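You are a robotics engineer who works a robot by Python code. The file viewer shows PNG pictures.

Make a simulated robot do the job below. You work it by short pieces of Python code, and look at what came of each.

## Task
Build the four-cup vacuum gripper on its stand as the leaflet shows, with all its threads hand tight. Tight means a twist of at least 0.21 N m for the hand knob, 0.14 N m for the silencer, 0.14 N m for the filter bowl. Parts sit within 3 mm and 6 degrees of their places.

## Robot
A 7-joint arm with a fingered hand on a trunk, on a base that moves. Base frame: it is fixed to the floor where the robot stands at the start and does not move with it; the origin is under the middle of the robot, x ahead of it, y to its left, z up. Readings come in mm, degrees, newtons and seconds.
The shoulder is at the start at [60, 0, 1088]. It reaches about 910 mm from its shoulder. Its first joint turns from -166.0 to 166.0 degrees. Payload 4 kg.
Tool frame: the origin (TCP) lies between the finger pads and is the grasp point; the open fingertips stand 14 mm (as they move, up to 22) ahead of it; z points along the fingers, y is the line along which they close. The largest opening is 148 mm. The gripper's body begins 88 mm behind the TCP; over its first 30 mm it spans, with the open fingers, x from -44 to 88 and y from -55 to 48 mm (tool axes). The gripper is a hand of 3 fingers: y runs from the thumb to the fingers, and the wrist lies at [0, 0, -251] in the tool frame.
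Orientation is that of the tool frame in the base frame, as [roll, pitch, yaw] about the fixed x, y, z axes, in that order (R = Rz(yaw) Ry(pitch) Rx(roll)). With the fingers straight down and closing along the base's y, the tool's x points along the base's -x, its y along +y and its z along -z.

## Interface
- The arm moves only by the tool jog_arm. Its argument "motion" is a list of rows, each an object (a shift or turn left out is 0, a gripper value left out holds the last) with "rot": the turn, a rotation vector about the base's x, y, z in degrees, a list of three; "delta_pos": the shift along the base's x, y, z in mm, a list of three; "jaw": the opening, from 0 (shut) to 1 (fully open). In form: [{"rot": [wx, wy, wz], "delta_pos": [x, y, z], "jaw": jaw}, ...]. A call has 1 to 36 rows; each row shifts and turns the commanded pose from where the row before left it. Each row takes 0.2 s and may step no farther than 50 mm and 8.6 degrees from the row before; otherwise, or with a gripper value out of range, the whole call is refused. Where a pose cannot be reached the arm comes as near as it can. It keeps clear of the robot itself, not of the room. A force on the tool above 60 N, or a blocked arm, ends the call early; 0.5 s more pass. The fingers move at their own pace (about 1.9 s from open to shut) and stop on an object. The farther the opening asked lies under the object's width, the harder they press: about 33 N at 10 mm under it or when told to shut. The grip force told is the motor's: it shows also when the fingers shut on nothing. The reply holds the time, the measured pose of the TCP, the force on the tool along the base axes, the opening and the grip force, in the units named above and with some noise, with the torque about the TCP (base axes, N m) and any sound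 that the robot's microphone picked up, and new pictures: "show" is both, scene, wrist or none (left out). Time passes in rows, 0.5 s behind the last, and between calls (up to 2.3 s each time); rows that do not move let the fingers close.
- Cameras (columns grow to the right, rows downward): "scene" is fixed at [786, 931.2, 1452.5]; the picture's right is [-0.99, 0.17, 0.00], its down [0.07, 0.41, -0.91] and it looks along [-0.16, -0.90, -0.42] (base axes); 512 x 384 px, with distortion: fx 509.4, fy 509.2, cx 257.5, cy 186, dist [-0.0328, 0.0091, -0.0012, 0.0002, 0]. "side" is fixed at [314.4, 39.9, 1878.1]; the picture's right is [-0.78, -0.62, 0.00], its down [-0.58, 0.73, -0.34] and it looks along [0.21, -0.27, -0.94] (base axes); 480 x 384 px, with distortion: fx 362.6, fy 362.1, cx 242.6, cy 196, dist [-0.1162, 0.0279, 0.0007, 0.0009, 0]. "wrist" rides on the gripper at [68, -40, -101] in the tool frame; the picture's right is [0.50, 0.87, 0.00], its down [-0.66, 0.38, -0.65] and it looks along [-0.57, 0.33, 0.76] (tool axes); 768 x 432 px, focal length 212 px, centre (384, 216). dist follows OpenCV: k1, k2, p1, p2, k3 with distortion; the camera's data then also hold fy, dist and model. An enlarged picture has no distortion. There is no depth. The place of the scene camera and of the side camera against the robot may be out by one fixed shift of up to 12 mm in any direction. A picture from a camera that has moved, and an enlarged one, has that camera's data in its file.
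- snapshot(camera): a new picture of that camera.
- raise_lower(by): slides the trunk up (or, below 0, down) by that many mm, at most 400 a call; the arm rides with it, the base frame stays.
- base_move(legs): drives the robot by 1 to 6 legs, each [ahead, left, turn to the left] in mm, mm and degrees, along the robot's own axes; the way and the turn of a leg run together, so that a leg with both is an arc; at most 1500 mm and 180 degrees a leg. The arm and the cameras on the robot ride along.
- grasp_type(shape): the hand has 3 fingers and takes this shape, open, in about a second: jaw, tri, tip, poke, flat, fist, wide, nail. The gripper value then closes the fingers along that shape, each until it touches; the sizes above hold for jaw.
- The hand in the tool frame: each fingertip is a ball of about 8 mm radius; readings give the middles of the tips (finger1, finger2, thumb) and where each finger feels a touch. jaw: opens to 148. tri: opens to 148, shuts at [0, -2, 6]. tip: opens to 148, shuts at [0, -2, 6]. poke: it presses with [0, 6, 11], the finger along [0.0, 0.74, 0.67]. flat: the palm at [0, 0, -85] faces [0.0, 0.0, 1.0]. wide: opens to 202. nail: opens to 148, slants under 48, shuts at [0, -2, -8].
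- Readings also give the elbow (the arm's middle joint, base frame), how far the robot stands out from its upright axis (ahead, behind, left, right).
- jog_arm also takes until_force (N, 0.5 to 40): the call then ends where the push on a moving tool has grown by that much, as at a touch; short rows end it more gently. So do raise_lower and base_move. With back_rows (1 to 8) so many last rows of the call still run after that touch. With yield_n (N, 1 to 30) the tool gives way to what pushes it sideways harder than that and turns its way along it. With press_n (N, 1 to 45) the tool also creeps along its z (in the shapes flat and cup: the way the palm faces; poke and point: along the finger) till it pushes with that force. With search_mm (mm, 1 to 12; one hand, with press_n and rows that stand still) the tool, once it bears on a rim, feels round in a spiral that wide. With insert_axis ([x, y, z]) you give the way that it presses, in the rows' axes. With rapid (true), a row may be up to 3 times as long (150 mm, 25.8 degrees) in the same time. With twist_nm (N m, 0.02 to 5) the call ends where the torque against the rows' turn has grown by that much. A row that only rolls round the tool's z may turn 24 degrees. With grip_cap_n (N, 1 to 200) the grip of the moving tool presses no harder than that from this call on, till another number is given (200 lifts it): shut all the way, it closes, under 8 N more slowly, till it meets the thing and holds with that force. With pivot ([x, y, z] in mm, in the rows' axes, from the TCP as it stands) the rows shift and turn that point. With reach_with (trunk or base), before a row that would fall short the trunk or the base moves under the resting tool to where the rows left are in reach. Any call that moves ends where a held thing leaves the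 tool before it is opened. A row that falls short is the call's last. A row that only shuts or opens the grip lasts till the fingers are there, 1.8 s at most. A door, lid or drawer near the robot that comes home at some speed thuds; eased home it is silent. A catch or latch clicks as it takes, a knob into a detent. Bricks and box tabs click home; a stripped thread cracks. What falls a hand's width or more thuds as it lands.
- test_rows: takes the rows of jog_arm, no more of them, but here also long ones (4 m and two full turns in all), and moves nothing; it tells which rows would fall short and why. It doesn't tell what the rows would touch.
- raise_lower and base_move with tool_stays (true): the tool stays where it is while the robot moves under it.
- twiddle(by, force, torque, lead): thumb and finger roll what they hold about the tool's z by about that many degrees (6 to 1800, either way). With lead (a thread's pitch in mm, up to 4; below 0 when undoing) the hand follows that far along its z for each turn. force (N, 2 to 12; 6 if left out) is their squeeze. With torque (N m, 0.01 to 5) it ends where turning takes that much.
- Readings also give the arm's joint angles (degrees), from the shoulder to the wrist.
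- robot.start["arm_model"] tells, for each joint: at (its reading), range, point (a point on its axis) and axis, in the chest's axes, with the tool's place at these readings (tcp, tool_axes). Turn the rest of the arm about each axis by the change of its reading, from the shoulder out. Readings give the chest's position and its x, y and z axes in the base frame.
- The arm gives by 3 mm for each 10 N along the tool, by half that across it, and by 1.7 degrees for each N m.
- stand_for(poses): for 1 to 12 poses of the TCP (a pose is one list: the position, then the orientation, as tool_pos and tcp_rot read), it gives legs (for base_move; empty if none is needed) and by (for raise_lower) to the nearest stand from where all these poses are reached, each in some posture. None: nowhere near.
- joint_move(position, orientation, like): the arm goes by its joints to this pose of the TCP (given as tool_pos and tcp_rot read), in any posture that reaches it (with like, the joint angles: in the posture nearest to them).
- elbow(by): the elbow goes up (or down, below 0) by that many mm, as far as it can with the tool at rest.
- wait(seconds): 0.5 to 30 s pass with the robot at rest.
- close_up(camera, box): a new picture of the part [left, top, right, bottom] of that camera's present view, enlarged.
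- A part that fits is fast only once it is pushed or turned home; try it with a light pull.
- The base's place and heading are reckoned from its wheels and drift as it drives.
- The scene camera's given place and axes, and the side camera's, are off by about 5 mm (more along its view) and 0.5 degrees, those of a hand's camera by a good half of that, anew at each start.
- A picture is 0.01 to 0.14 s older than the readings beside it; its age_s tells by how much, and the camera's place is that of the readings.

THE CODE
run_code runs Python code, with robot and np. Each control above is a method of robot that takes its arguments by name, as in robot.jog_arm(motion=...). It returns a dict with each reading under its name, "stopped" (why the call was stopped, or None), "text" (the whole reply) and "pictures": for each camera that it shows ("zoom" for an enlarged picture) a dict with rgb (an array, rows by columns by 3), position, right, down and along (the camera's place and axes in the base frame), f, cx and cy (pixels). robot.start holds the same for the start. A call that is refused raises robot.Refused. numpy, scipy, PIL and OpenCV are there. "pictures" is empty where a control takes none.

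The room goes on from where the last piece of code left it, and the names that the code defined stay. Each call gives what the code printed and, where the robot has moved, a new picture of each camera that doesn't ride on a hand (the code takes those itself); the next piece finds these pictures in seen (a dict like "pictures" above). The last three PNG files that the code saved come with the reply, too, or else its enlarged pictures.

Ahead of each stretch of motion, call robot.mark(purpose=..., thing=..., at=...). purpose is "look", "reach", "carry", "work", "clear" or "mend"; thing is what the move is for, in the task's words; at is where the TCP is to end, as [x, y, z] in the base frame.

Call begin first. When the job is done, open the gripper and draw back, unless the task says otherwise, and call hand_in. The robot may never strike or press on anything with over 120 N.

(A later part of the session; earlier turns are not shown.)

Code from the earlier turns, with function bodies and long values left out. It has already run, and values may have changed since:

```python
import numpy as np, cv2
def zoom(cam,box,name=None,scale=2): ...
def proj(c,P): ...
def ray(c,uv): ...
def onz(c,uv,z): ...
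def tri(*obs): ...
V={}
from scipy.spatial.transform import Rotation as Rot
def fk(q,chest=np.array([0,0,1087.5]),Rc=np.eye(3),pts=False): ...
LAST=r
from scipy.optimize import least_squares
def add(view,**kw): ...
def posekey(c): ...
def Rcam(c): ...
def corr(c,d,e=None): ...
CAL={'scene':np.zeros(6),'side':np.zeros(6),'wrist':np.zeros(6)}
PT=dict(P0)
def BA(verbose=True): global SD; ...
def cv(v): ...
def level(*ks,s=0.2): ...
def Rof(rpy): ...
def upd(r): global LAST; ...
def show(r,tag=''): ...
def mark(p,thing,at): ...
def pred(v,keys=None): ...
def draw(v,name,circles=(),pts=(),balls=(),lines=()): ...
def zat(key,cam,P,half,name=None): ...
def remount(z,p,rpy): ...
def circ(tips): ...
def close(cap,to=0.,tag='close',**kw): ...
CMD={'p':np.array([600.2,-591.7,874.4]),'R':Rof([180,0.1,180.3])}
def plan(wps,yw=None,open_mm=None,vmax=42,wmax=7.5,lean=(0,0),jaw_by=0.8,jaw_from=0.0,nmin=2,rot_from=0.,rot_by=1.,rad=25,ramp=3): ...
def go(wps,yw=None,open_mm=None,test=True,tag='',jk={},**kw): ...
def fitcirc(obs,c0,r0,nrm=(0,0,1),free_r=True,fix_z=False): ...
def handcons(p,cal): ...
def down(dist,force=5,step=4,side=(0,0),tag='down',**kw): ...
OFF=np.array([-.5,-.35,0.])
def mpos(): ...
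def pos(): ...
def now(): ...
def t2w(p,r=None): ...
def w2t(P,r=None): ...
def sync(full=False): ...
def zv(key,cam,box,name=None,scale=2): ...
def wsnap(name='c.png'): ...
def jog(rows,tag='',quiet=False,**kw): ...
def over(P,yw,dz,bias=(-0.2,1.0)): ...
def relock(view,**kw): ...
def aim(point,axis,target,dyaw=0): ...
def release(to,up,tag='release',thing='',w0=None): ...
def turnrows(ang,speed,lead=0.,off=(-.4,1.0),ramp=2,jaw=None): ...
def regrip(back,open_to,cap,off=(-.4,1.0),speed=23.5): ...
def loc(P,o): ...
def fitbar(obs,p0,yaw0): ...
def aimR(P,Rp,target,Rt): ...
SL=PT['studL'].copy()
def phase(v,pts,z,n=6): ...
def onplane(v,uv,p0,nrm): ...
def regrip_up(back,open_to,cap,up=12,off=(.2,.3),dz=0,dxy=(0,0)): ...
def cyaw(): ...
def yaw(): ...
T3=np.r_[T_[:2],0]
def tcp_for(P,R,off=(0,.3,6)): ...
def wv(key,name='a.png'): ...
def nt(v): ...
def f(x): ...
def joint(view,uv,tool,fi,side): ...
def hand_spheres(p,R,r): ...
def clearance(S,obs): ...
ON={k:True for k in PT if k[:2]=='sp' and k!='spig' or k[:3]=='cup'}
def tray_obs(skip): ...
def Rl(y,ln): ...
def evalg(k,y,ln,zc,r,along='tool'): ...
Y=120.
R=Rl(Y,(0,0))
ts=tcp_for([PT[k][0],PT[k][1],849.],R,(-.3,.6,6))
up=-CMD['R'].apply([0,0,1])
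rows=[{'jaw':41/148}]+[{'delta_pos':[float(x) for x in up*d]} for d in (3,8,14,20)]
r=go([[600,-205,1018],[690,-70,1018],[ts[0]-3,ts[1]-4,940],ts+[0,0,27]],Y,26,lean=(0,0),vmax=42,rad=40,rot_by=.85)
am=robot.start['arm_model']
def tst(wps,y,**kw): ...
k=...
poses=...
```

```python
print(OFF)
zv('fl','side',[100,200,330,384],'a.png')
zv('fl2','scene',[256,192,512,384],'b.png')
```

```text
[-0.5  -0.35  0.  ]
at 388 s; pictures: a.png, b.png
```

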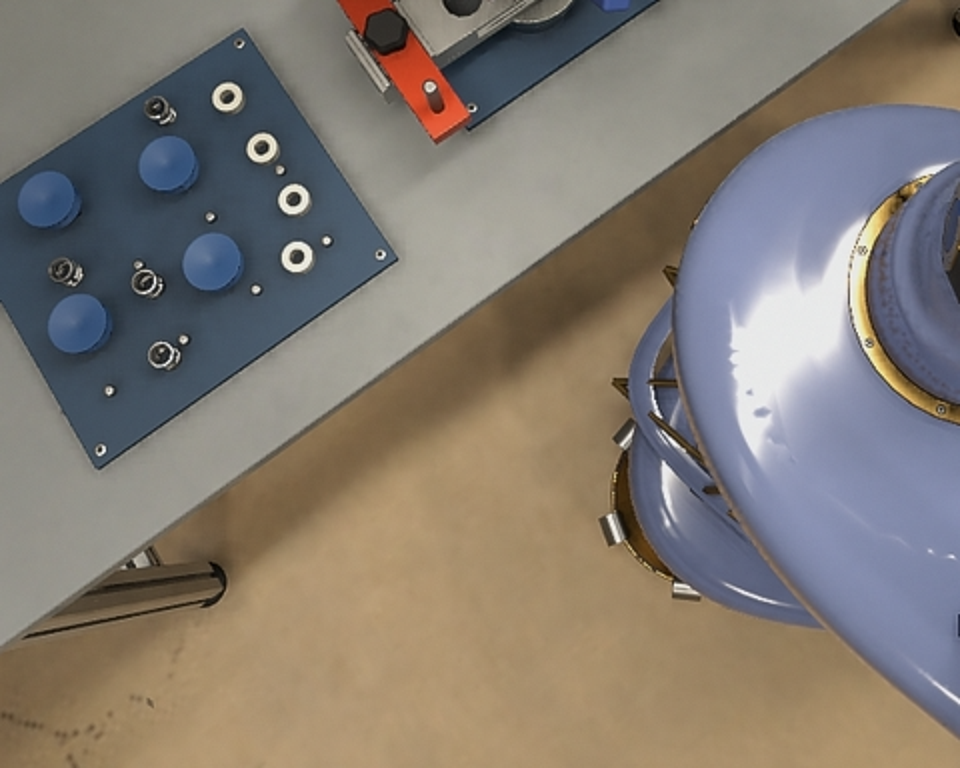

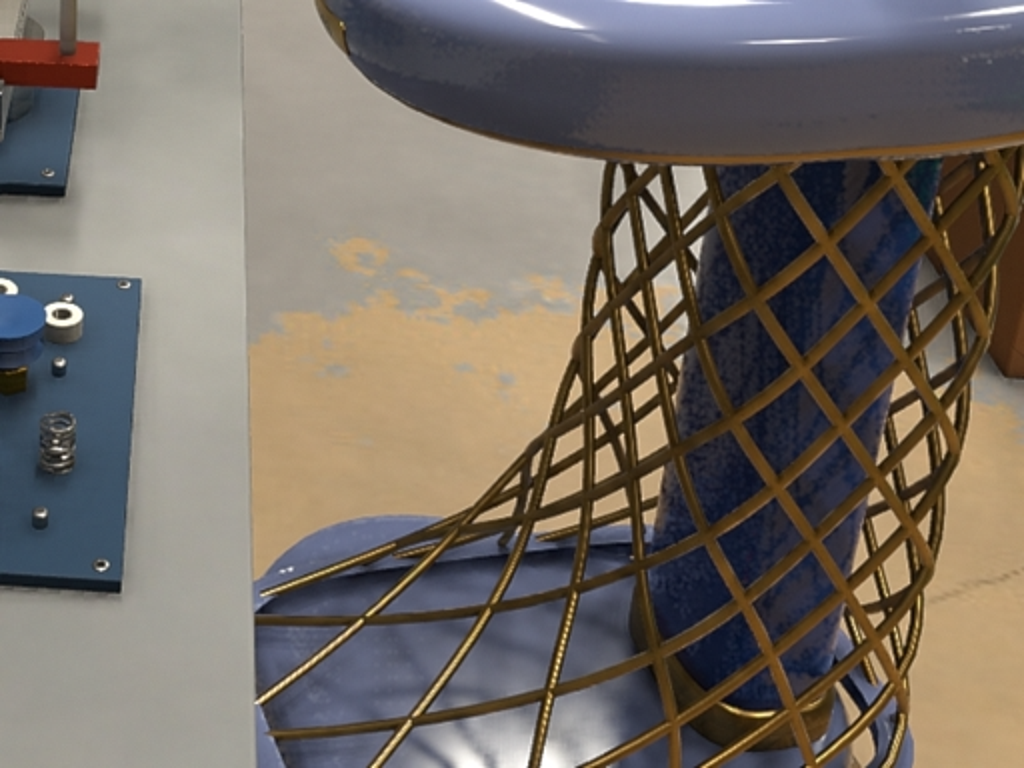

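```python
print('leg',onz(cv('fl'),(212,585),0),'edge',nt(onz(cv('fl'),(500,292),823)))
th=15.;D=np.array([14.,200.]);h=np.radians(th/2)
al=Rot.from_rotvec([0,0,-h]).apply([*D,0])[:2]/(np.sin(h)/h);print(al)
mark('reach','spring',PT['spr4'])
r=go([CMD['p']+[8,-2,42]],cyaw(),26,lean=(0,0),vmax=20)
Pb=pos().copy();Rb=CMD['R'];B0=np.array(LAST['robot x, y, heading'])
r=upd(robot.base_move(legs=[[float(al[0]),float(al[1]),th]]));print(r['text'])
sync(True)
wv('wg','a.png')
pred('wg',['tr_s1','tr_s2','tr_s3','tr_s4','sp1','sp2','sp3','sp4','Lp+','Lp-','st_scr2','cup1','cup2','cup3','cup4'])
```

```text
leg [639.6  397.32   0.  ] edge [463.66 100.24 823.  ]
[ 40.1  197.02]
 t 389.5 pos [602.2, -215.0, 1024.4] rot [179.8, 0.0, 133.0] F [0.0, -0.5, 0.1] T [-0.02, 0.01, 0.02] w 25.3 g 0.1 stop None
   q [-116.3, -40.6, -96.9, 116.3, -45.0, 65.9, -3.9] tips [[13.7, 7.8, 4.8], [-13.8, 7.8, 4.7], [0.1, -17.1, 5.3]] trunk [-565.0, 25.0]
   | joints allow a turn about the tool's z of: [200.0, -190.0]
   cmd [ 602.08 -217.86 1024.35] meas-cmd [0.62 3.21 0.05] [ 0.14 -0.15 -0.46]
time_s: 391.5
tool_pos: [603.8, 98.2, 1024.0]
tcp_rot: [179.9, 0.0, 148.1]
ft_force: [0.5, 0.0, -0.7]
wrist_torque: [0.03, -0.02, 0.02]
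width: 24.7
grasp_force: 0.1
shape: tip
fingertips: [[17.5, 9.3, 5.8], [-18.0, 10.2, 6.8], [-0.2, -20.6, 5.5]]
joint angles: [-116.4, -40.6, -97.0, 116.3, -45.0, 65.9, -3.9]
elbow: [403.3, -134.9, 1382.4]
trunk travel left (down, up): [-566.0, 24.0]
robot x, y, heading: [172.4, -6.6, 14.9]
stands out: [506.0, 302.0, 314.0, 314.0]
chest position: [171.7, -6.2, 1131.0]
chest axes: [[0.9666, 0.2561, 0.0], [-0.2561, 0.9666, 0.0002], [0.0001, -0.0002, 1.0]]
wg tr_s1 [606. 411.]
wg tr_s2 [604. 148.]
wg tr_s3 [854. 456.]
wg tr_s4 [964. 246.]
wg sp1 [638. 392.]
wg sp2 [640. 340.]
wg sp3 [645. 280.]
wg sp4 [681. 230.]
wg Lp+ [349. 500.]
wg Lp- [209. 271.]
wg st_scr2 [408. 193.]
wg cup1 [712. 400.]
wg cup2 [747. 304.]
wg cup3 [807. 446.]
wg cup4 [880. 359.]
at 392 s; pictures: scene, side, a.png
```

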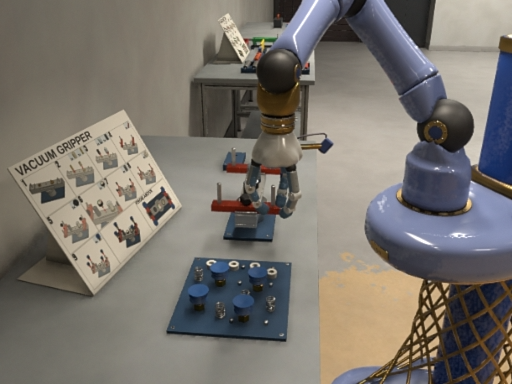

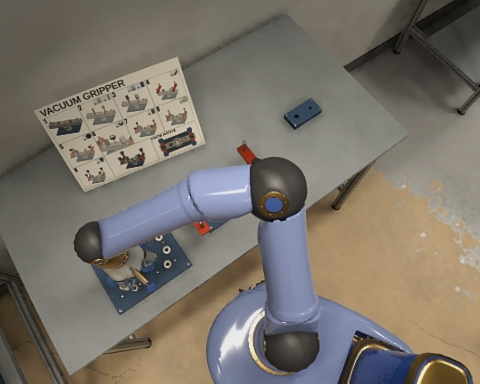

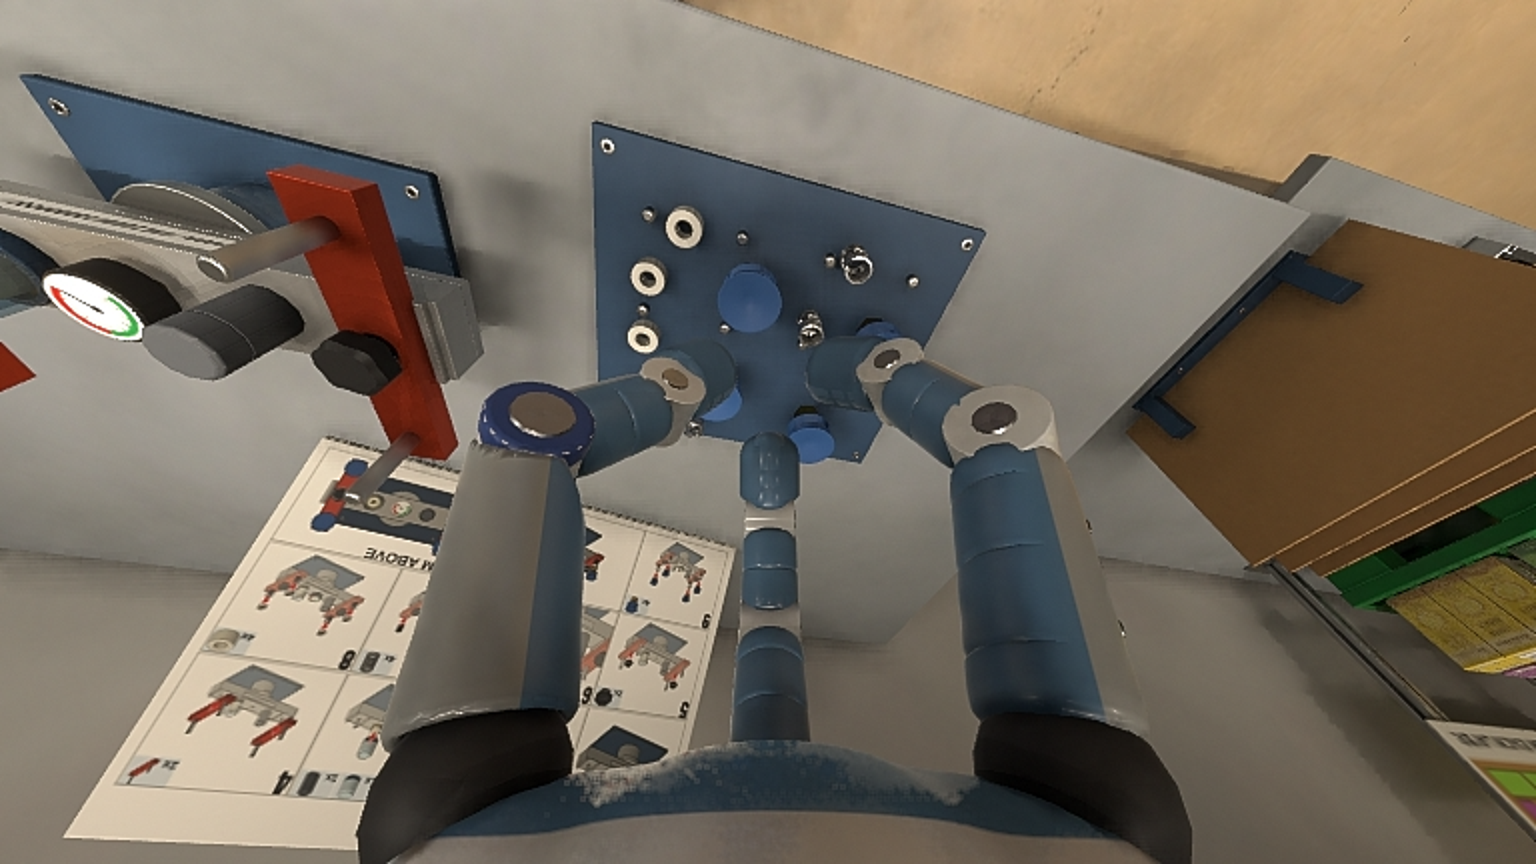

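```python
zv('r1','wrist',[280,50,510,179],'a.png')
zv('r2','wrist',[10,30,240,159],'b.png')
zv('r3','wrist',[150,170,450,270+69],'c.png')
ks=['tr_s2','tr_s3','tr_s4','sp2','sp3','sp4','Lp+','Lp-','st_scr2','st_scr1','cup2','cup3','spr4','spr2']
for v in ('r1','r2','r3'): pred(v,ks)
```

```text
r1 tr_s2 [148. 161.]
r1 tr_s4 [1349.  489.]
r1 sp2 [267. 804.]
r1 sp3 [284. 602.]
r1 sp4 [402. 436.]
r1 cup2 [626. 682.]
r1 spr4 [986. 571.]
r1 spr2 [829. 788.]
r2 Lp- [631. 706.]
r2 st_scr2 [1296.  446.]
r2 st_scr1 [114. 160.]
r3 tr_s3 [1417.  296.]
r3 sp2 [870.   1.]
r3 Lp+ [127. 409.]
r3 cup3 [1298.  271.]
at 392 s; pictures: a.png, b.png, c.png
```

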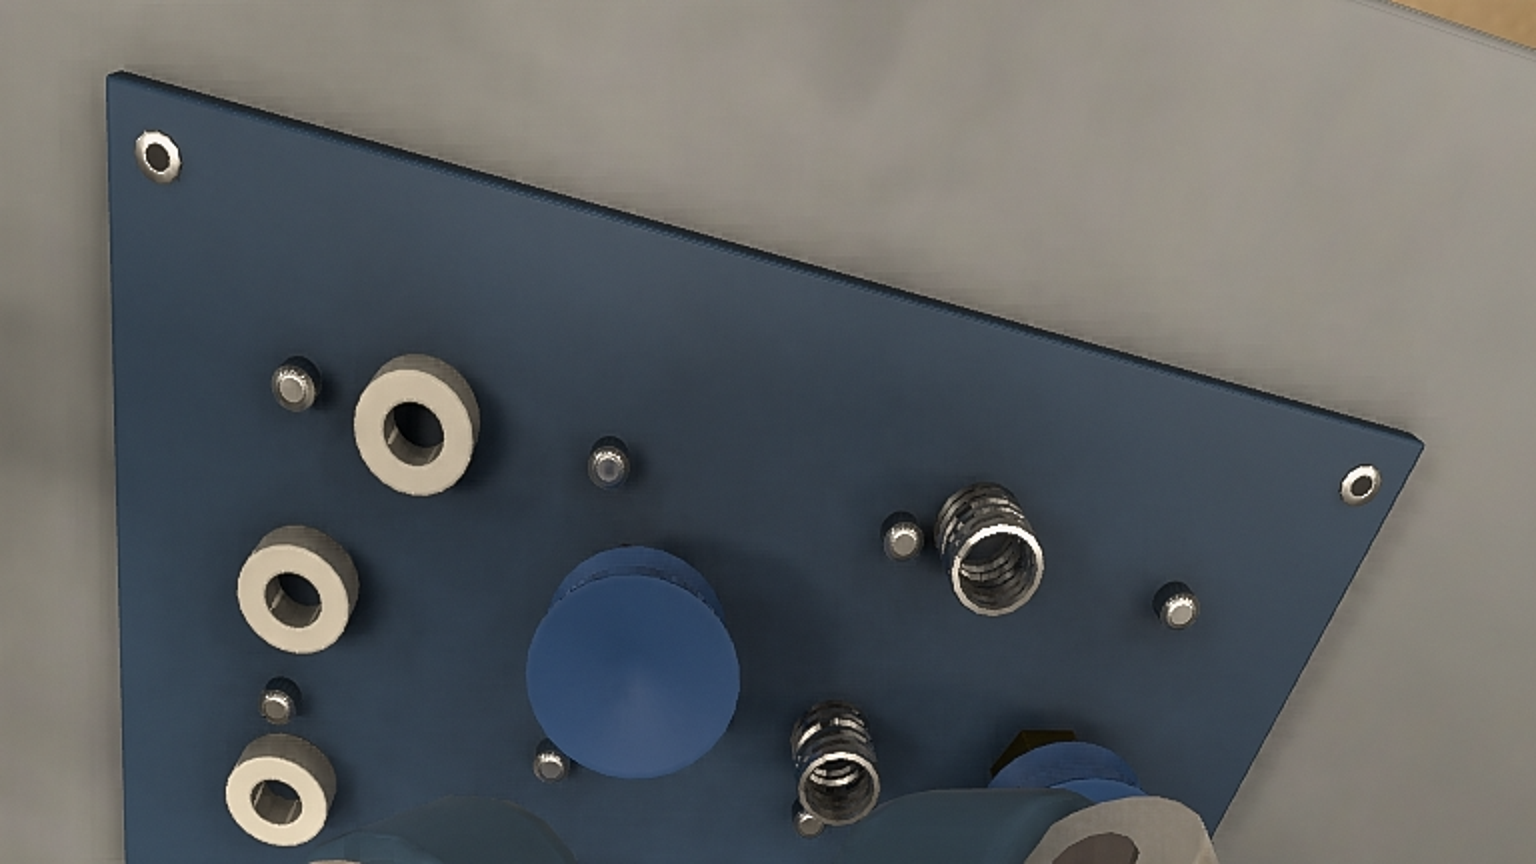

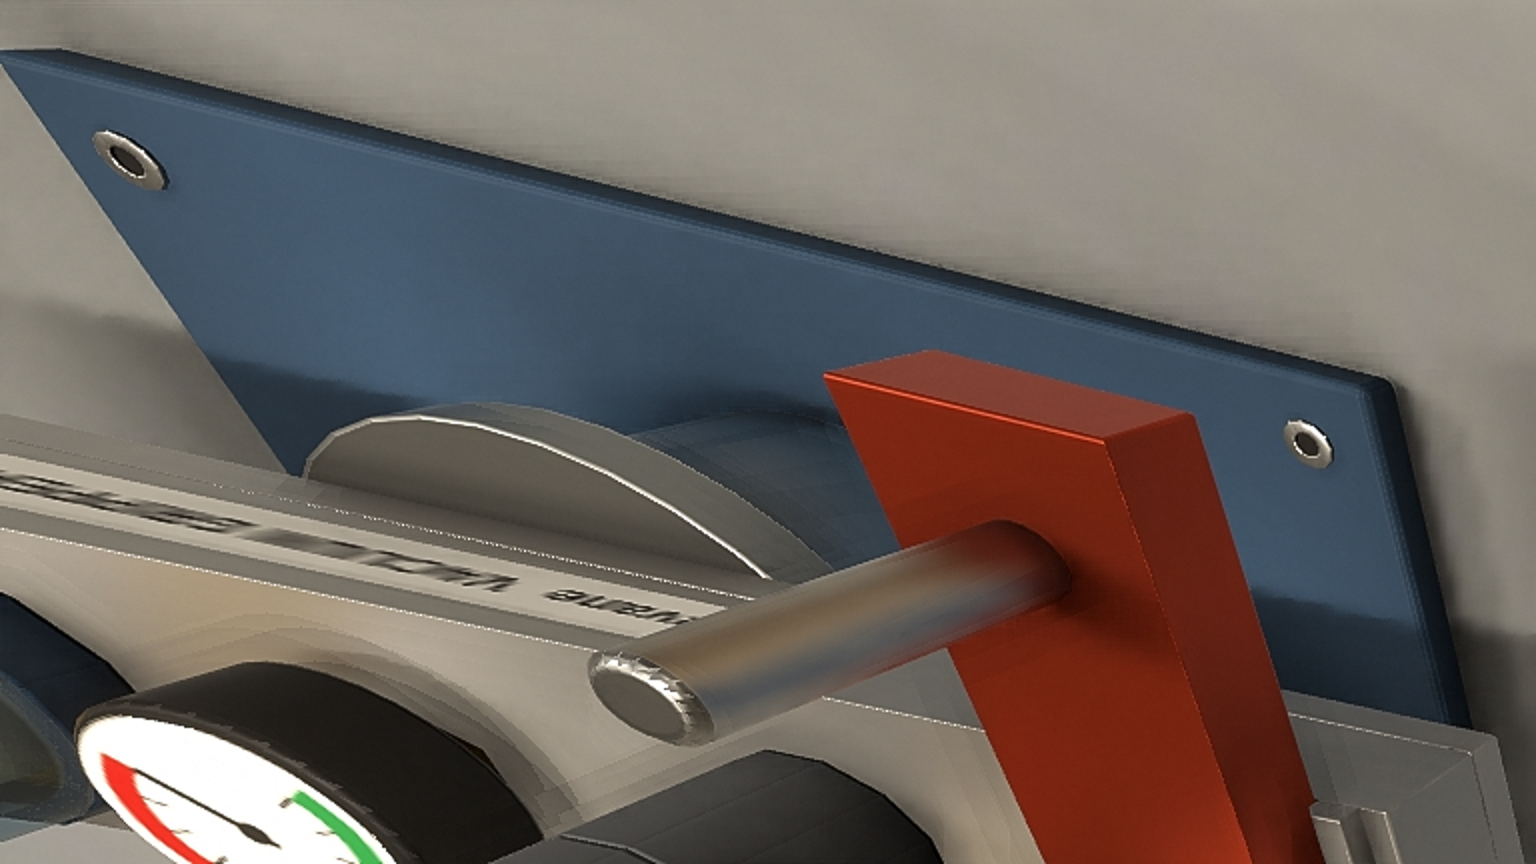

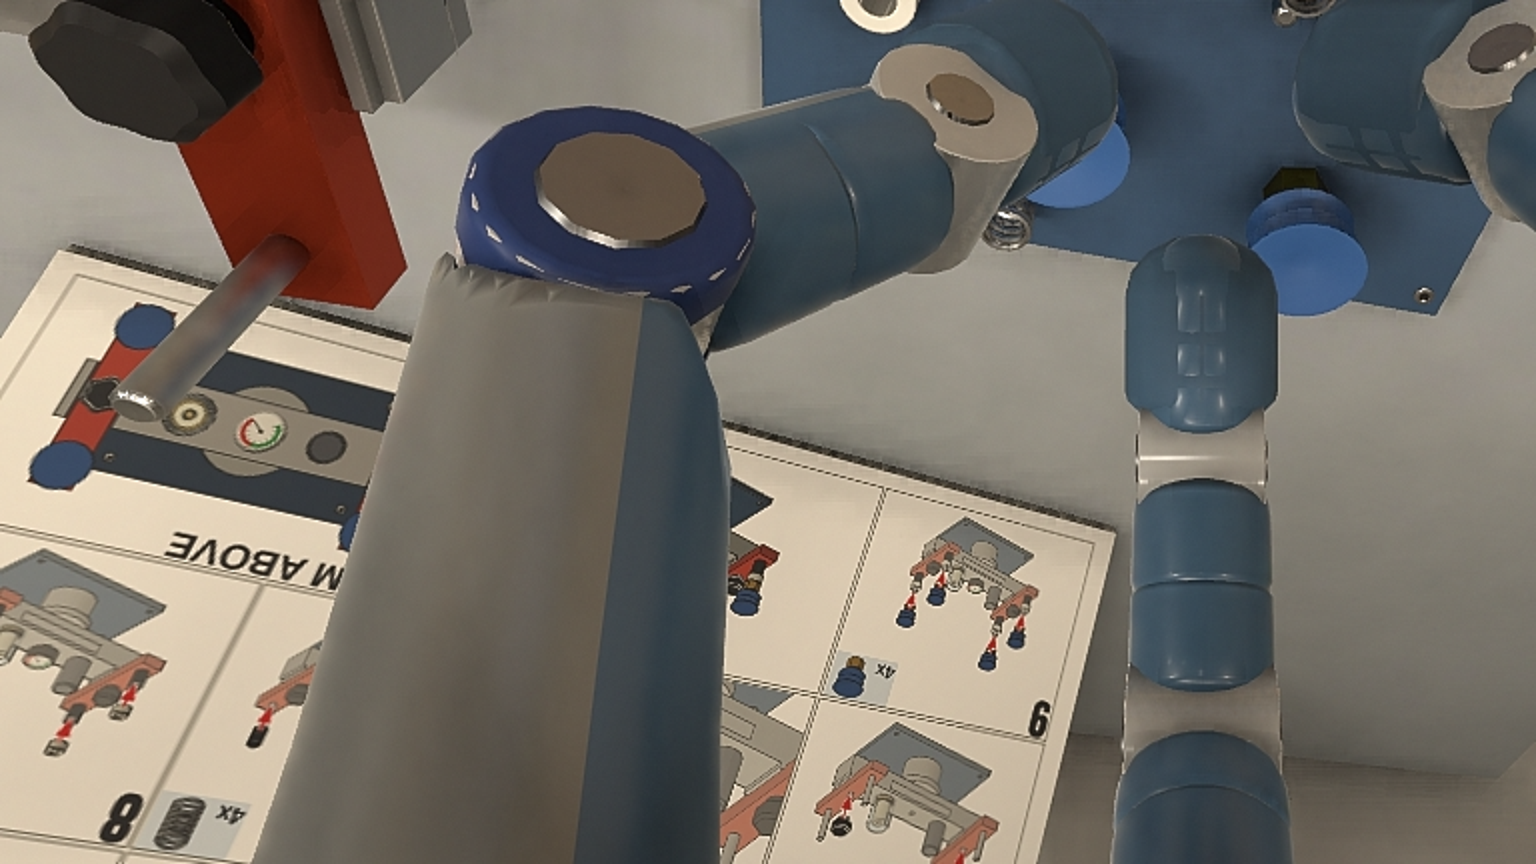

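```python
ob=[('r1','tr_s2',(158,157)),('r1','tr_s4',(1361,485)),('r1','sp2',(277,797)),('r1','sp3',(294,598)),('r1','sp4',(414,432)),('r1','cup2',(633,677)),
    ('r2','Lp-',(640,704)),('r2','st_scr2',(1307,443)),('r2','st_scr1',(127,160)),('r3','tr_s3',(1424,296)),('r3','Lp+',(135,408)),('r3','cup3',(1307,270))]
def fitpose(ob,sig=(5,5,2,.15,.15,1.)):
    p0=V[ob[0][0]]['tool'][0]
    def cam(v,x):
        c=dict(corr(V[v],CAL['wrist']));Rr=Rot.from_rotvec(np.radians(x[3:]))
        c['position']=p0+Rr.apply(c['position']-p0)+x[:3]
        for k in ('right','down','along'): c[k]=Rr.apply(c[k])
        return c
    def f(x):
        r=list(x/np.array(sig))
        for v,k,uv in ob:
            c=cam(v,x);P=PT[k] if isinstance(k,str) else k;r+=list((proj(c,P)-uv)*np.linalg.norm(P-c['position'])/c['f']/.25)
        return r
    s=least_squares(f,np.zeros(6));print('true-minus-believed',np.round(s.x,2),'res',np.round(s.fun[6:]*.25,2));return s.x,(lambda v:cam(v,s.x))
x,cm=fitpose(ob)
for k,uv in [('spr4',(997,569)),('spr2',(839,787))]: print(k,onz(cm('r1'),uv,855.2)-PT[k])
print([np.round(onz(cm('r1'),uv,837.8),1) for uv in [(293,389),(608,468),(902,542),(1180,611),(277,707),(549,768),(808,824)]])
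```

```text
true-minus-believed [ 0.8  -1.63 -0.56 -0.13 -0.01 -0.13] res [-0.17 -0.19  0.46 -0.19 -0.2   1.13 -0.25  0.16 -0.37  0.04  0.64  0.27
  0.4  -0.39 -0.36  0.07  0.02 -0.07  0.21 -0.38  0.06 -0.13 -0.6   0.04]
spr4 [ 0.32 -0.12  0.  ]
spr2 [ 0.44 -0.09  0.  ]
[array([594.3,  21.3, 837.8]), array([610.1,  78.8, 837.8]), array([625.9, 136.1, 837.8]), array([641.7, 193.9, 837.8]), array([656.5,   4.1, 837.8]), array([672.7,  61.1, 837.8]), array([688.5, 118.7, 837.8])]
at 392 s; pictures: none, as the robot has not moved
```

```python
OFF[:]=OFF+[-.6,1.2,0]
CMD['p']=mpos()-OFF
pins=[np.array(p) for p in [(594.3,21.3,837.8),(610.1,78.8,837.8),(625.9,136.1,837.8),(641.7,193.9,837.8),(656.5,4.1,837.8),(672.7,61.1,837.8),(688.5,118.7,837.8),(704.5,176.5,837.8)]]
PT['spr4'][:2]+=[.2,-.1];PT['spr2'][:2]+=[.3,-.1]
def tray_obs(skip):
    o=[('pin%d'%i,p,3.8,838.2) for i,p in enumerate(pins)]
    for k,v in ON.items():
        if v and k!=skip: o.append((k,PT[k],)+{'spr':(8.7,856),'cup':(20.2,872)}.get(k[:3],(11,842.5)))
    return o
print([(y,evalg('spr4',y,(0,0),851,20,'z')) for y in range(100,145,5)])
k='spr4';Y=130.
R=Rl(Y,(0,0));ts=tcp_for([PT[k][0],PT[k][1],849.],R,(-.3,.6,6));print(ts)
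mark('reach','spring',ts)
r=go([ts+[0,0,90],ts+[0,0,27]],Y,24,lean=(0,0),vmax=35,rad=40,rot_by=.75)
def look(P,hw=80,hs=22,side=False):
    zat('w','wrist',P,hw,'a.png');zat('s','scene',P,hs,'b.png')
    if side: zat('d','side',P,25,'c.png')
look(PT[k]+[0,0,5],90)
pred('w',[k,'cup2','cup4','spr2','tr_s4'])
```

```text
[(100, (5.7, 'spr2')), (105, (4.2, 'spr2')), (110, (3.1, 'spr2')), (115, (2.5, 'spr2')), (120, (2.5, 'spr2')), (125, (3.1, 'spr2')), (130, (4.1, 'spr2')), (135, (4.5, 'cup4')), (140, (1.7, 'cup4'))]
[624.65 151.94 855.  ]
 t 393.6 pos [623.2, 152.5, 882.7] rot [-179.7, 0.1, 129.9] F [0.1, 0.2, 0.4] T [0.0, 0.02, 0.0] w 22.9 g 0.0 stop None
   q [-141.3, -51.5, -122.4, 114.2, -59.0, 50.8, 27.4] tips [[17.1, 10.0, 5.7], [-16.9, 10.6, 6.3], [-0.5, -19.3, 5.4]] trunk [-566.0, 24.0]
   | joints allow a turn about the tool's z of: [160.0, -210.0]
   cmd [624.65 151.94 882.  ] meas-cmd [-0.35 -0.29  0.7 ] [-0.27  0.17 -0.1 ]
w spr4 [768. 399.]
w cup2 [ 85. 835.]
w spr2 [652. 835.]
at 394 s; pictures: scene, side, a.png, b.png
```

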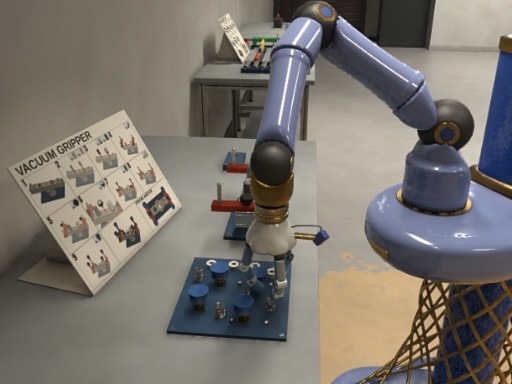

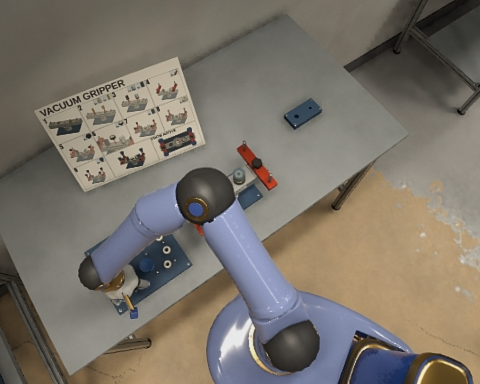

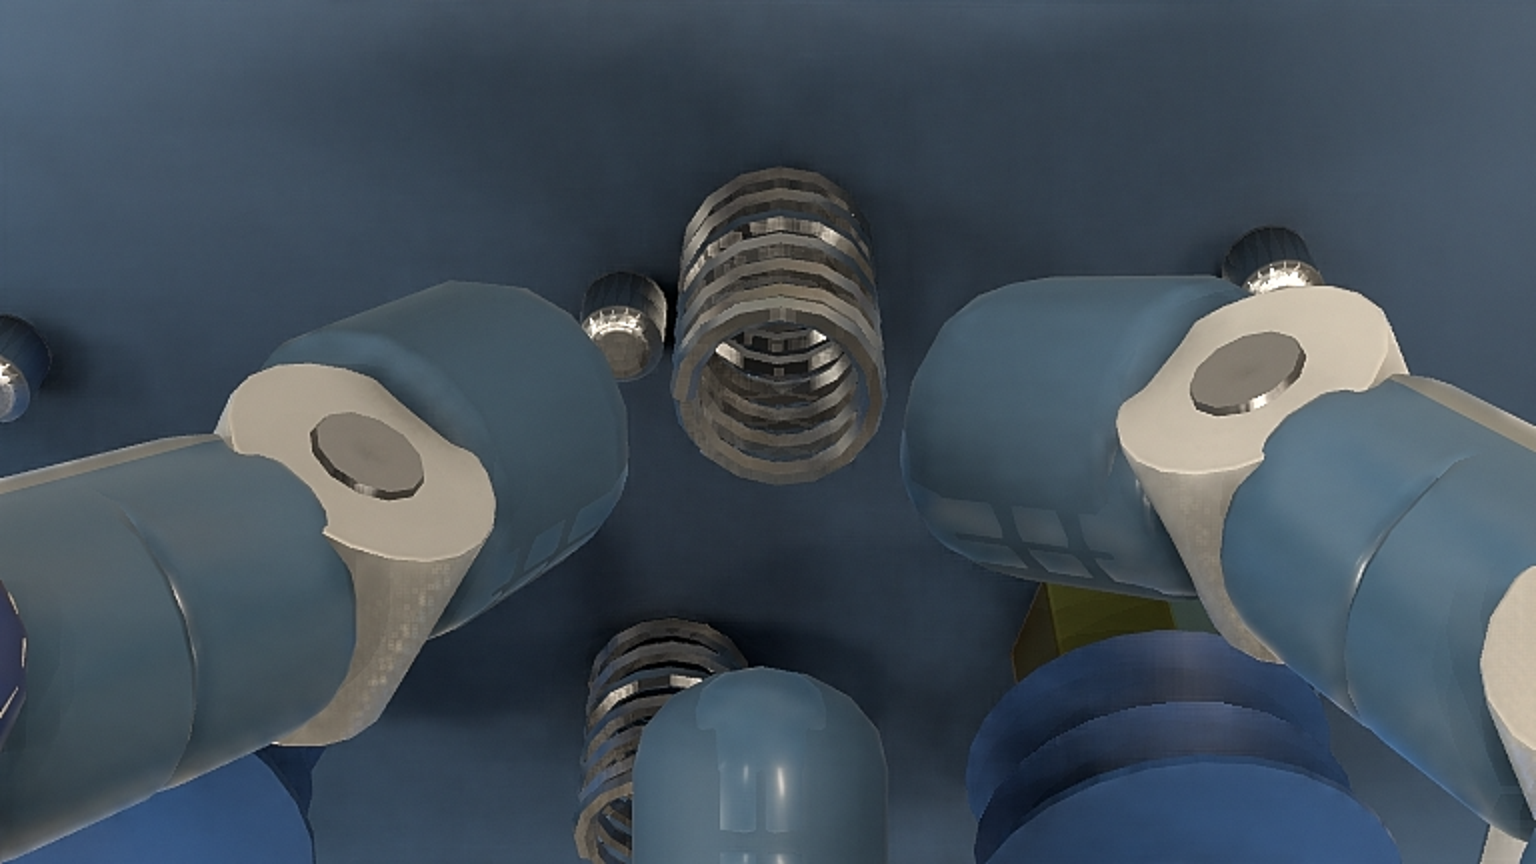

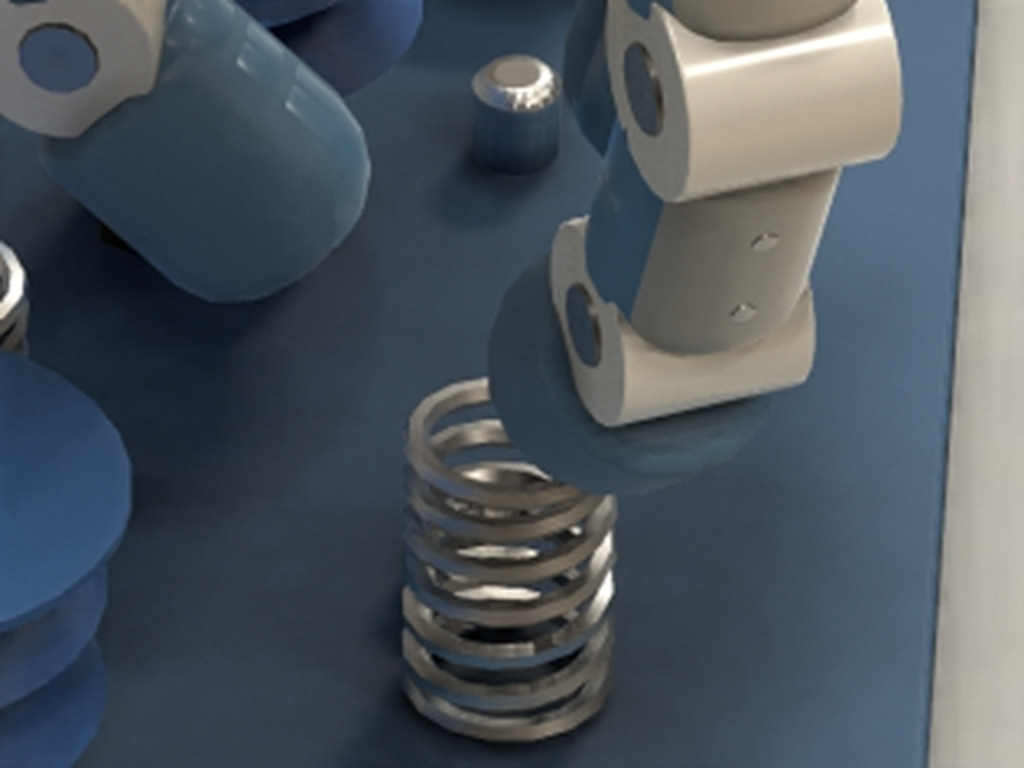

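```python
def seen_err(view,uv,P): 
    e=onz(cv(view),uv,P[2])-P;print('seen-map',np.round(e,2));return e
e=seen_err('w',(779,395),PT[k])
tp=ts+e*[1,1,0]+[0,0,-.3]
mark('reach','spring',tp)
r=go([tp],Y,24,vmax=12,jk=dict(until_force=4))
r=jog([{'jaw':0.}]*3,grip_cap_n=8)
print(circ(r['fingertips']))
look(PT[k]-[0,0,5],70)
```

```text
seen-map [-0.02  0.95  0.  ]
 t 395.3 pos [624.3, 153.5, 854.7] rot [-179.7, 0.1, 129.9] F [0.3, -0.1, -1.2] T [-0.03, 0.01, 0.02] w 22.9 g 0.1 stop None
   q [-141.7, -56.3, -122.9, 113.8, -64.9, 50.6, 31.1] tips [[17.1, 10.0, 5.7], [-16.9, 10.6, 6.3], [-0.5, -19.3, 5.4]] trunk [-566.0, 24.0]
   | joints allow a turn about the tool's z of: [150.0, -210.0]
   cmd [624.62 152.89 854.7 ] meas-cmd [ 0.78 -0.24  0.  ] [-0.27  0.17 -0.1 ]
 t 396.6 pos [624.2, 153.5, 854.7] rot [-179.7, 0.1, 129.9] F [0.0, -0.9, 0.0] T [-0.01, 0.05, 0.0] w 12.9 g 7.8 stop None
   q [-141.7, -56.2, -123.0, 113.8, -64.9, 50.6, 31.1] tips [[12.9, 6.3, 6.5], [-12.3, 7.6, 5.3], [-0.3, -14.4, 4.6]] trunk [-566.0, 24.0]
   | mean force: [-0.3, -0.19, 0.4]
   | touch: [[9.0, 4.3, 6.1], [-6.9, 4.7, 6.0], [1.7, -7.8, 5.6]]
   | joints allow a turn about the tool's z of: [150.0, -210.0]
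   cmd [624.62 152.89 854.7 ] meas-cmd [ 0.68 -0.24  0.  ] [-0.27  0.17 -0.1 ]
(array([-0.06,  0.  ]), np.float64(14.40659341311435))
at 397 s; pictures: scene, side, a.png, b.png
```

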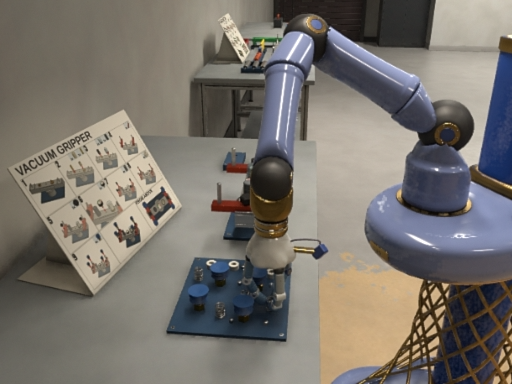

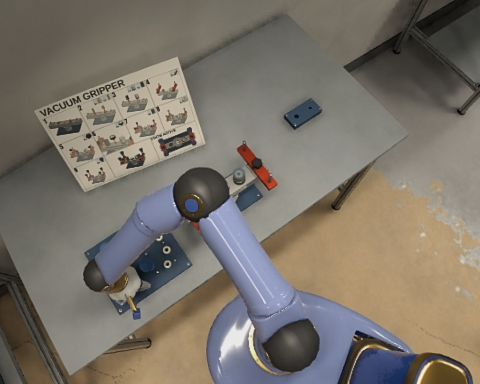

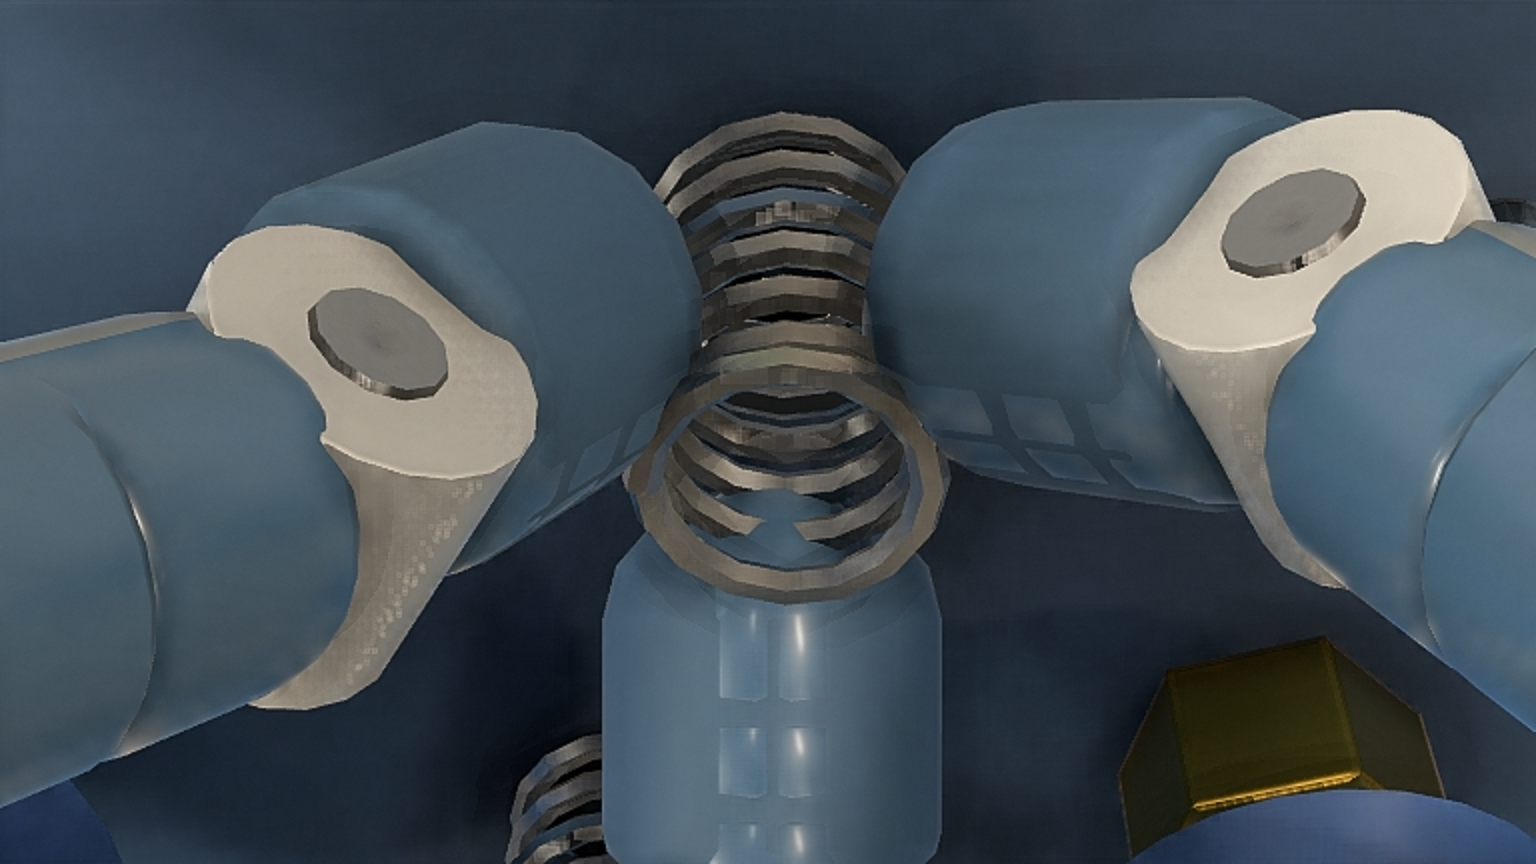

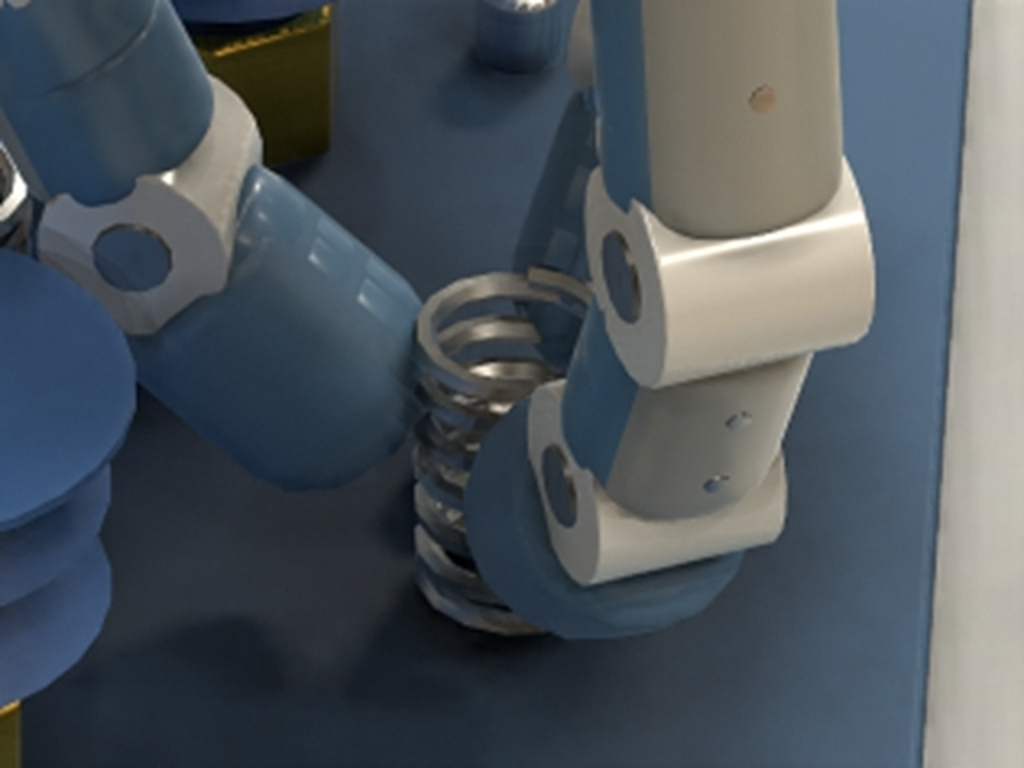

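```python
ON[k]=False
YP=163.
def carry_to(post,ztcp,thing,yw=YP,lean=(0,0),off=(-.1,.2,0),cruise=1030,zend=None,lift=45,vmax=45,dxy=(0,0)):
    P=PT[post];R=Rl(yw,lean);tp=np.r_[P[0]+dxy[0],P[1]+dxy[1],ztcp]-R.apply(off)
    mark('carry',thing,np.r_[tp[:2],zend or ztcp])
    p0=CMD['p'].copy()
    d=(tp-p0)[:2];L=np.linalg.norm(d);u=d/L
    # reach cruising height 70 mm before the left bar's line
    tb=(SL@T3+70-p0@T3)/(u@T3[:2]);tb=float(np.clip(tb,5,L-5))
    w=[p0+[0,0,lift+25],np.r_[p0[:2]+u*tb*.55,cruise],np.r_[tp[:2],cruise],tp]
    tot=lift+25+L+(cruise-p0[2]-lift-25)*.6+cruise-ztcp
    return go(w,yw,None,lean=lean,vmax=vmax,rad=45,rot_from=(lift+10)/tot,rot_by=.9,ramp=3)
post='Rp-'
r=carry_to(post,1011.5,'spring',zend=954)
look(PT[post]+[0,0,14],70,20)
pred('w',[post]);pred('s',[post])
```

```text
t 400.5 pos [508.8, -313.8, 1011.5] rot [-179.9, 0.1, 163.0] F [-0.5, 0.0, 0.4] T [0.0, -0.01, 0.02] w 13.1 g 7.9 stop None
   q [-59.5, -62.1, -89.0, 108.5, -63.2, 82.2, -71.6] tips [[12.9, 6.3, 6.5], [-12.3, 7.6, 5.3], [-0.3, -14.4, 4.6]] trunk [-566.0, 24.0]
   | touch: [[9.2, 4.5, 6.0], [-6.9, 4.9, 7.1], [1.0, -8.2, 5.4]]
   | joints allow a turn about the tool's z of: [280.0, -100.0]
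   cmd [ 509.86 -313.35 1011.5 ] meas-cmd [ 0.04 -1.3   0.  ] [-0.12 -0.07 -0.  ]
w Rp- [767. 312.]
s Rp- [510. 512.]
at 400 s; pictures: scene, side, a.png, b.png
```

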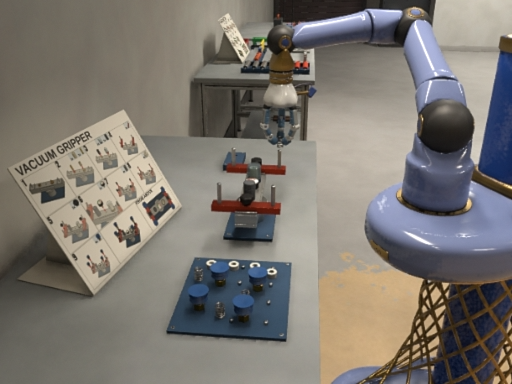

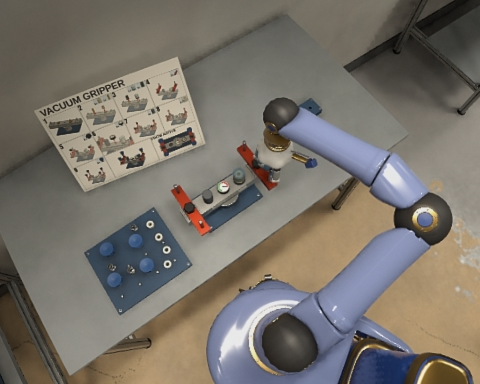

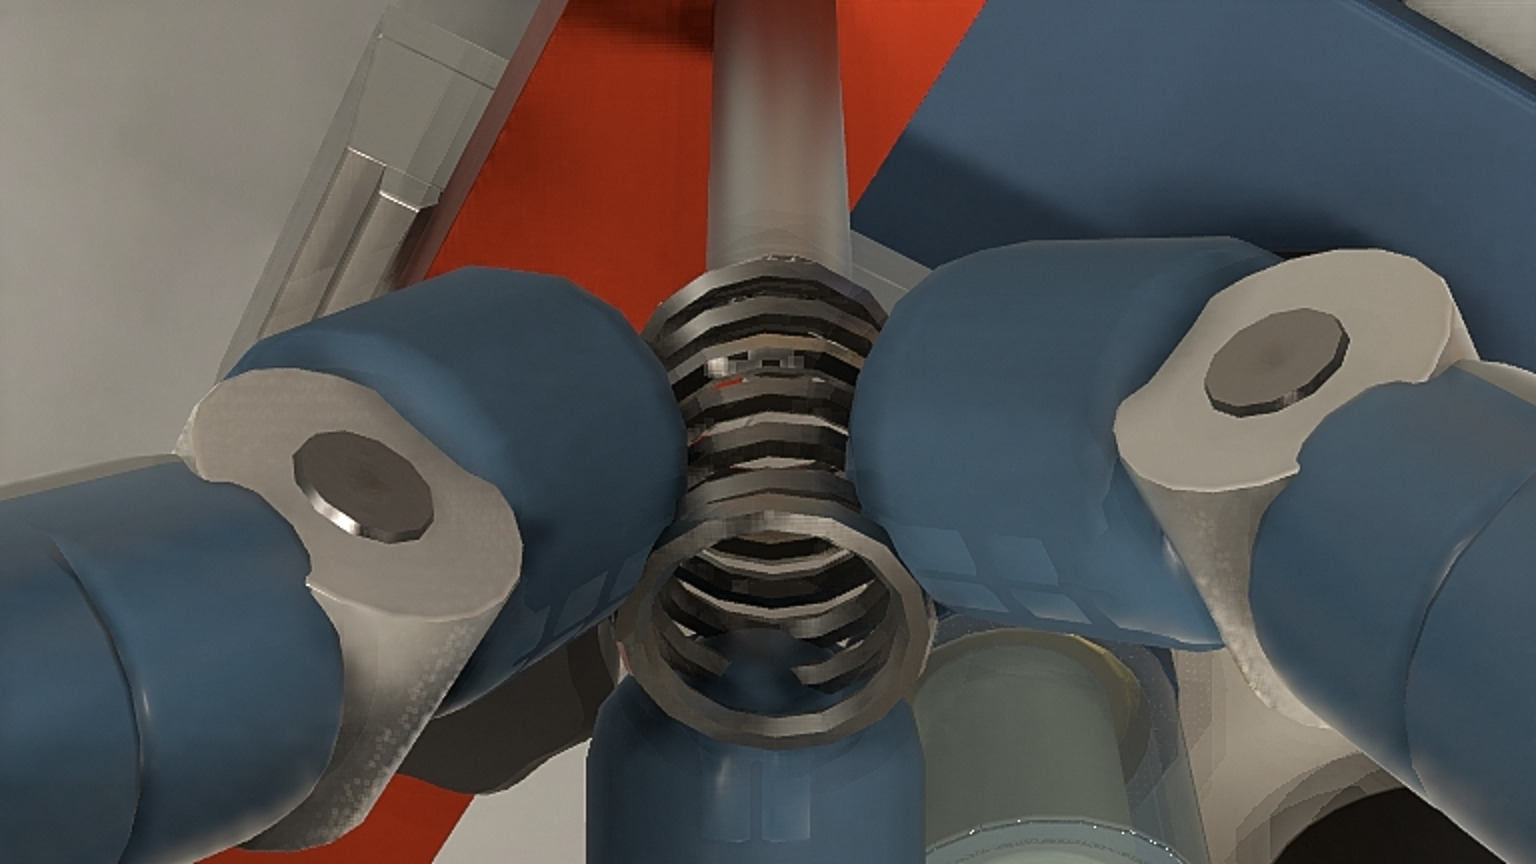

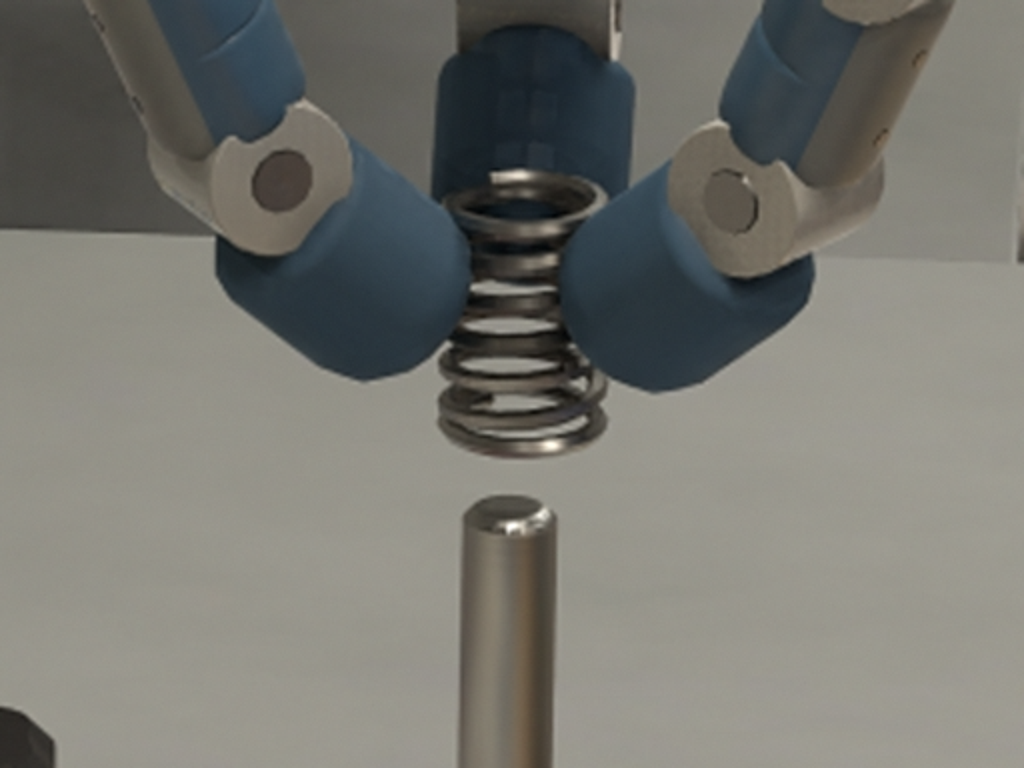

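```python
def axy(*obs):
    A=[];b=[]
    for v,uv in obs:
        c=cv(v);d=ray(c,uv)[:2];n=np.array([-d[1],d[0]])/np.linalg.norm(d);A.append(n);b.append(n@c['position'][:2])
    return np.linalg.lstsq(np.array(A),np.array(b),rcond=None)[0]
def offs(wp,sp,wt,st):
    a=axy(('w',wp),('s',sp));t=axy(('w',wt),('s',st));print('part',np.round(a,2),'target',np.round(t,2),'move',np.round(t-a,2),'part-cmd',np.round(a-CMD['p'][:2],2));return t-a
def slide(sd,fast,slow,force=4,fstep=5.,sstep=2.):
    n=max(1,int(np.ceil(fast/fstep)));m=int(np.ceil(slow/sstep))
    rows=[{'delta_pos':[float(sd[0]),float(sd[1]),-2.]}]+[{'delta_pos':[0,0,-(fast-2)/n]} for i in range(n)]+[{'delta_pos':[0,0,-slow/m]} for i in range(m)]
    return jog(rows,until_force=force)
sd=offs((769,360),(523,425),(779.5,260),(509.5,525))
r=slide(sd,51,10,force=4)
look(np.r_[PT[post][:2],950],90,22)
```

```text
part [ 508.74 -313.4 ] target [ 510.23 -312.23] move [1.49 1.17] part-cmd [-1.12 -0.05]
 t 404.5 pos [509.7, -312.4, 953.0] rot [-179.9, 0.1, 163.0] F [0.0, -0.4, 2.0] T [-0.03, 0.06, -0.01] w 13.9 g 8.6 stop stopped in row 17: the force on the tool changed by as much as was asked; the commanded pose now lies on the row's line, as far along as the tool got
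   q [-61.2, -65.5, -95.6, 111.8, -68.9, 76.3, -68.8] tips [[13.0, 6.8, 4.9], [-11.7, 7.0, 5.0], [-0.3, -14.4, 4.6]] trunk [-566.0, 24.0]
   | touch: [[7.9, 4.2, 5.1], [-6.8, 4.5, 5.1], [1.1, -8.3, 4.6]]
   | joints allow a turn about the tool's z of: [270.0, -100.0]
   | stopped in row 17: the force on the tool changed by as much as was asked; the commanded pose now lies on the row's line, as far along as the tool got
   cmd [ 511.35 -312.18  953.  ] meas-cmd [-0.55 -1.07  0.  ] [-0.12 -0.07 -0.  ]
at 404 s; pictures: scene, side, a.png, b.png
```

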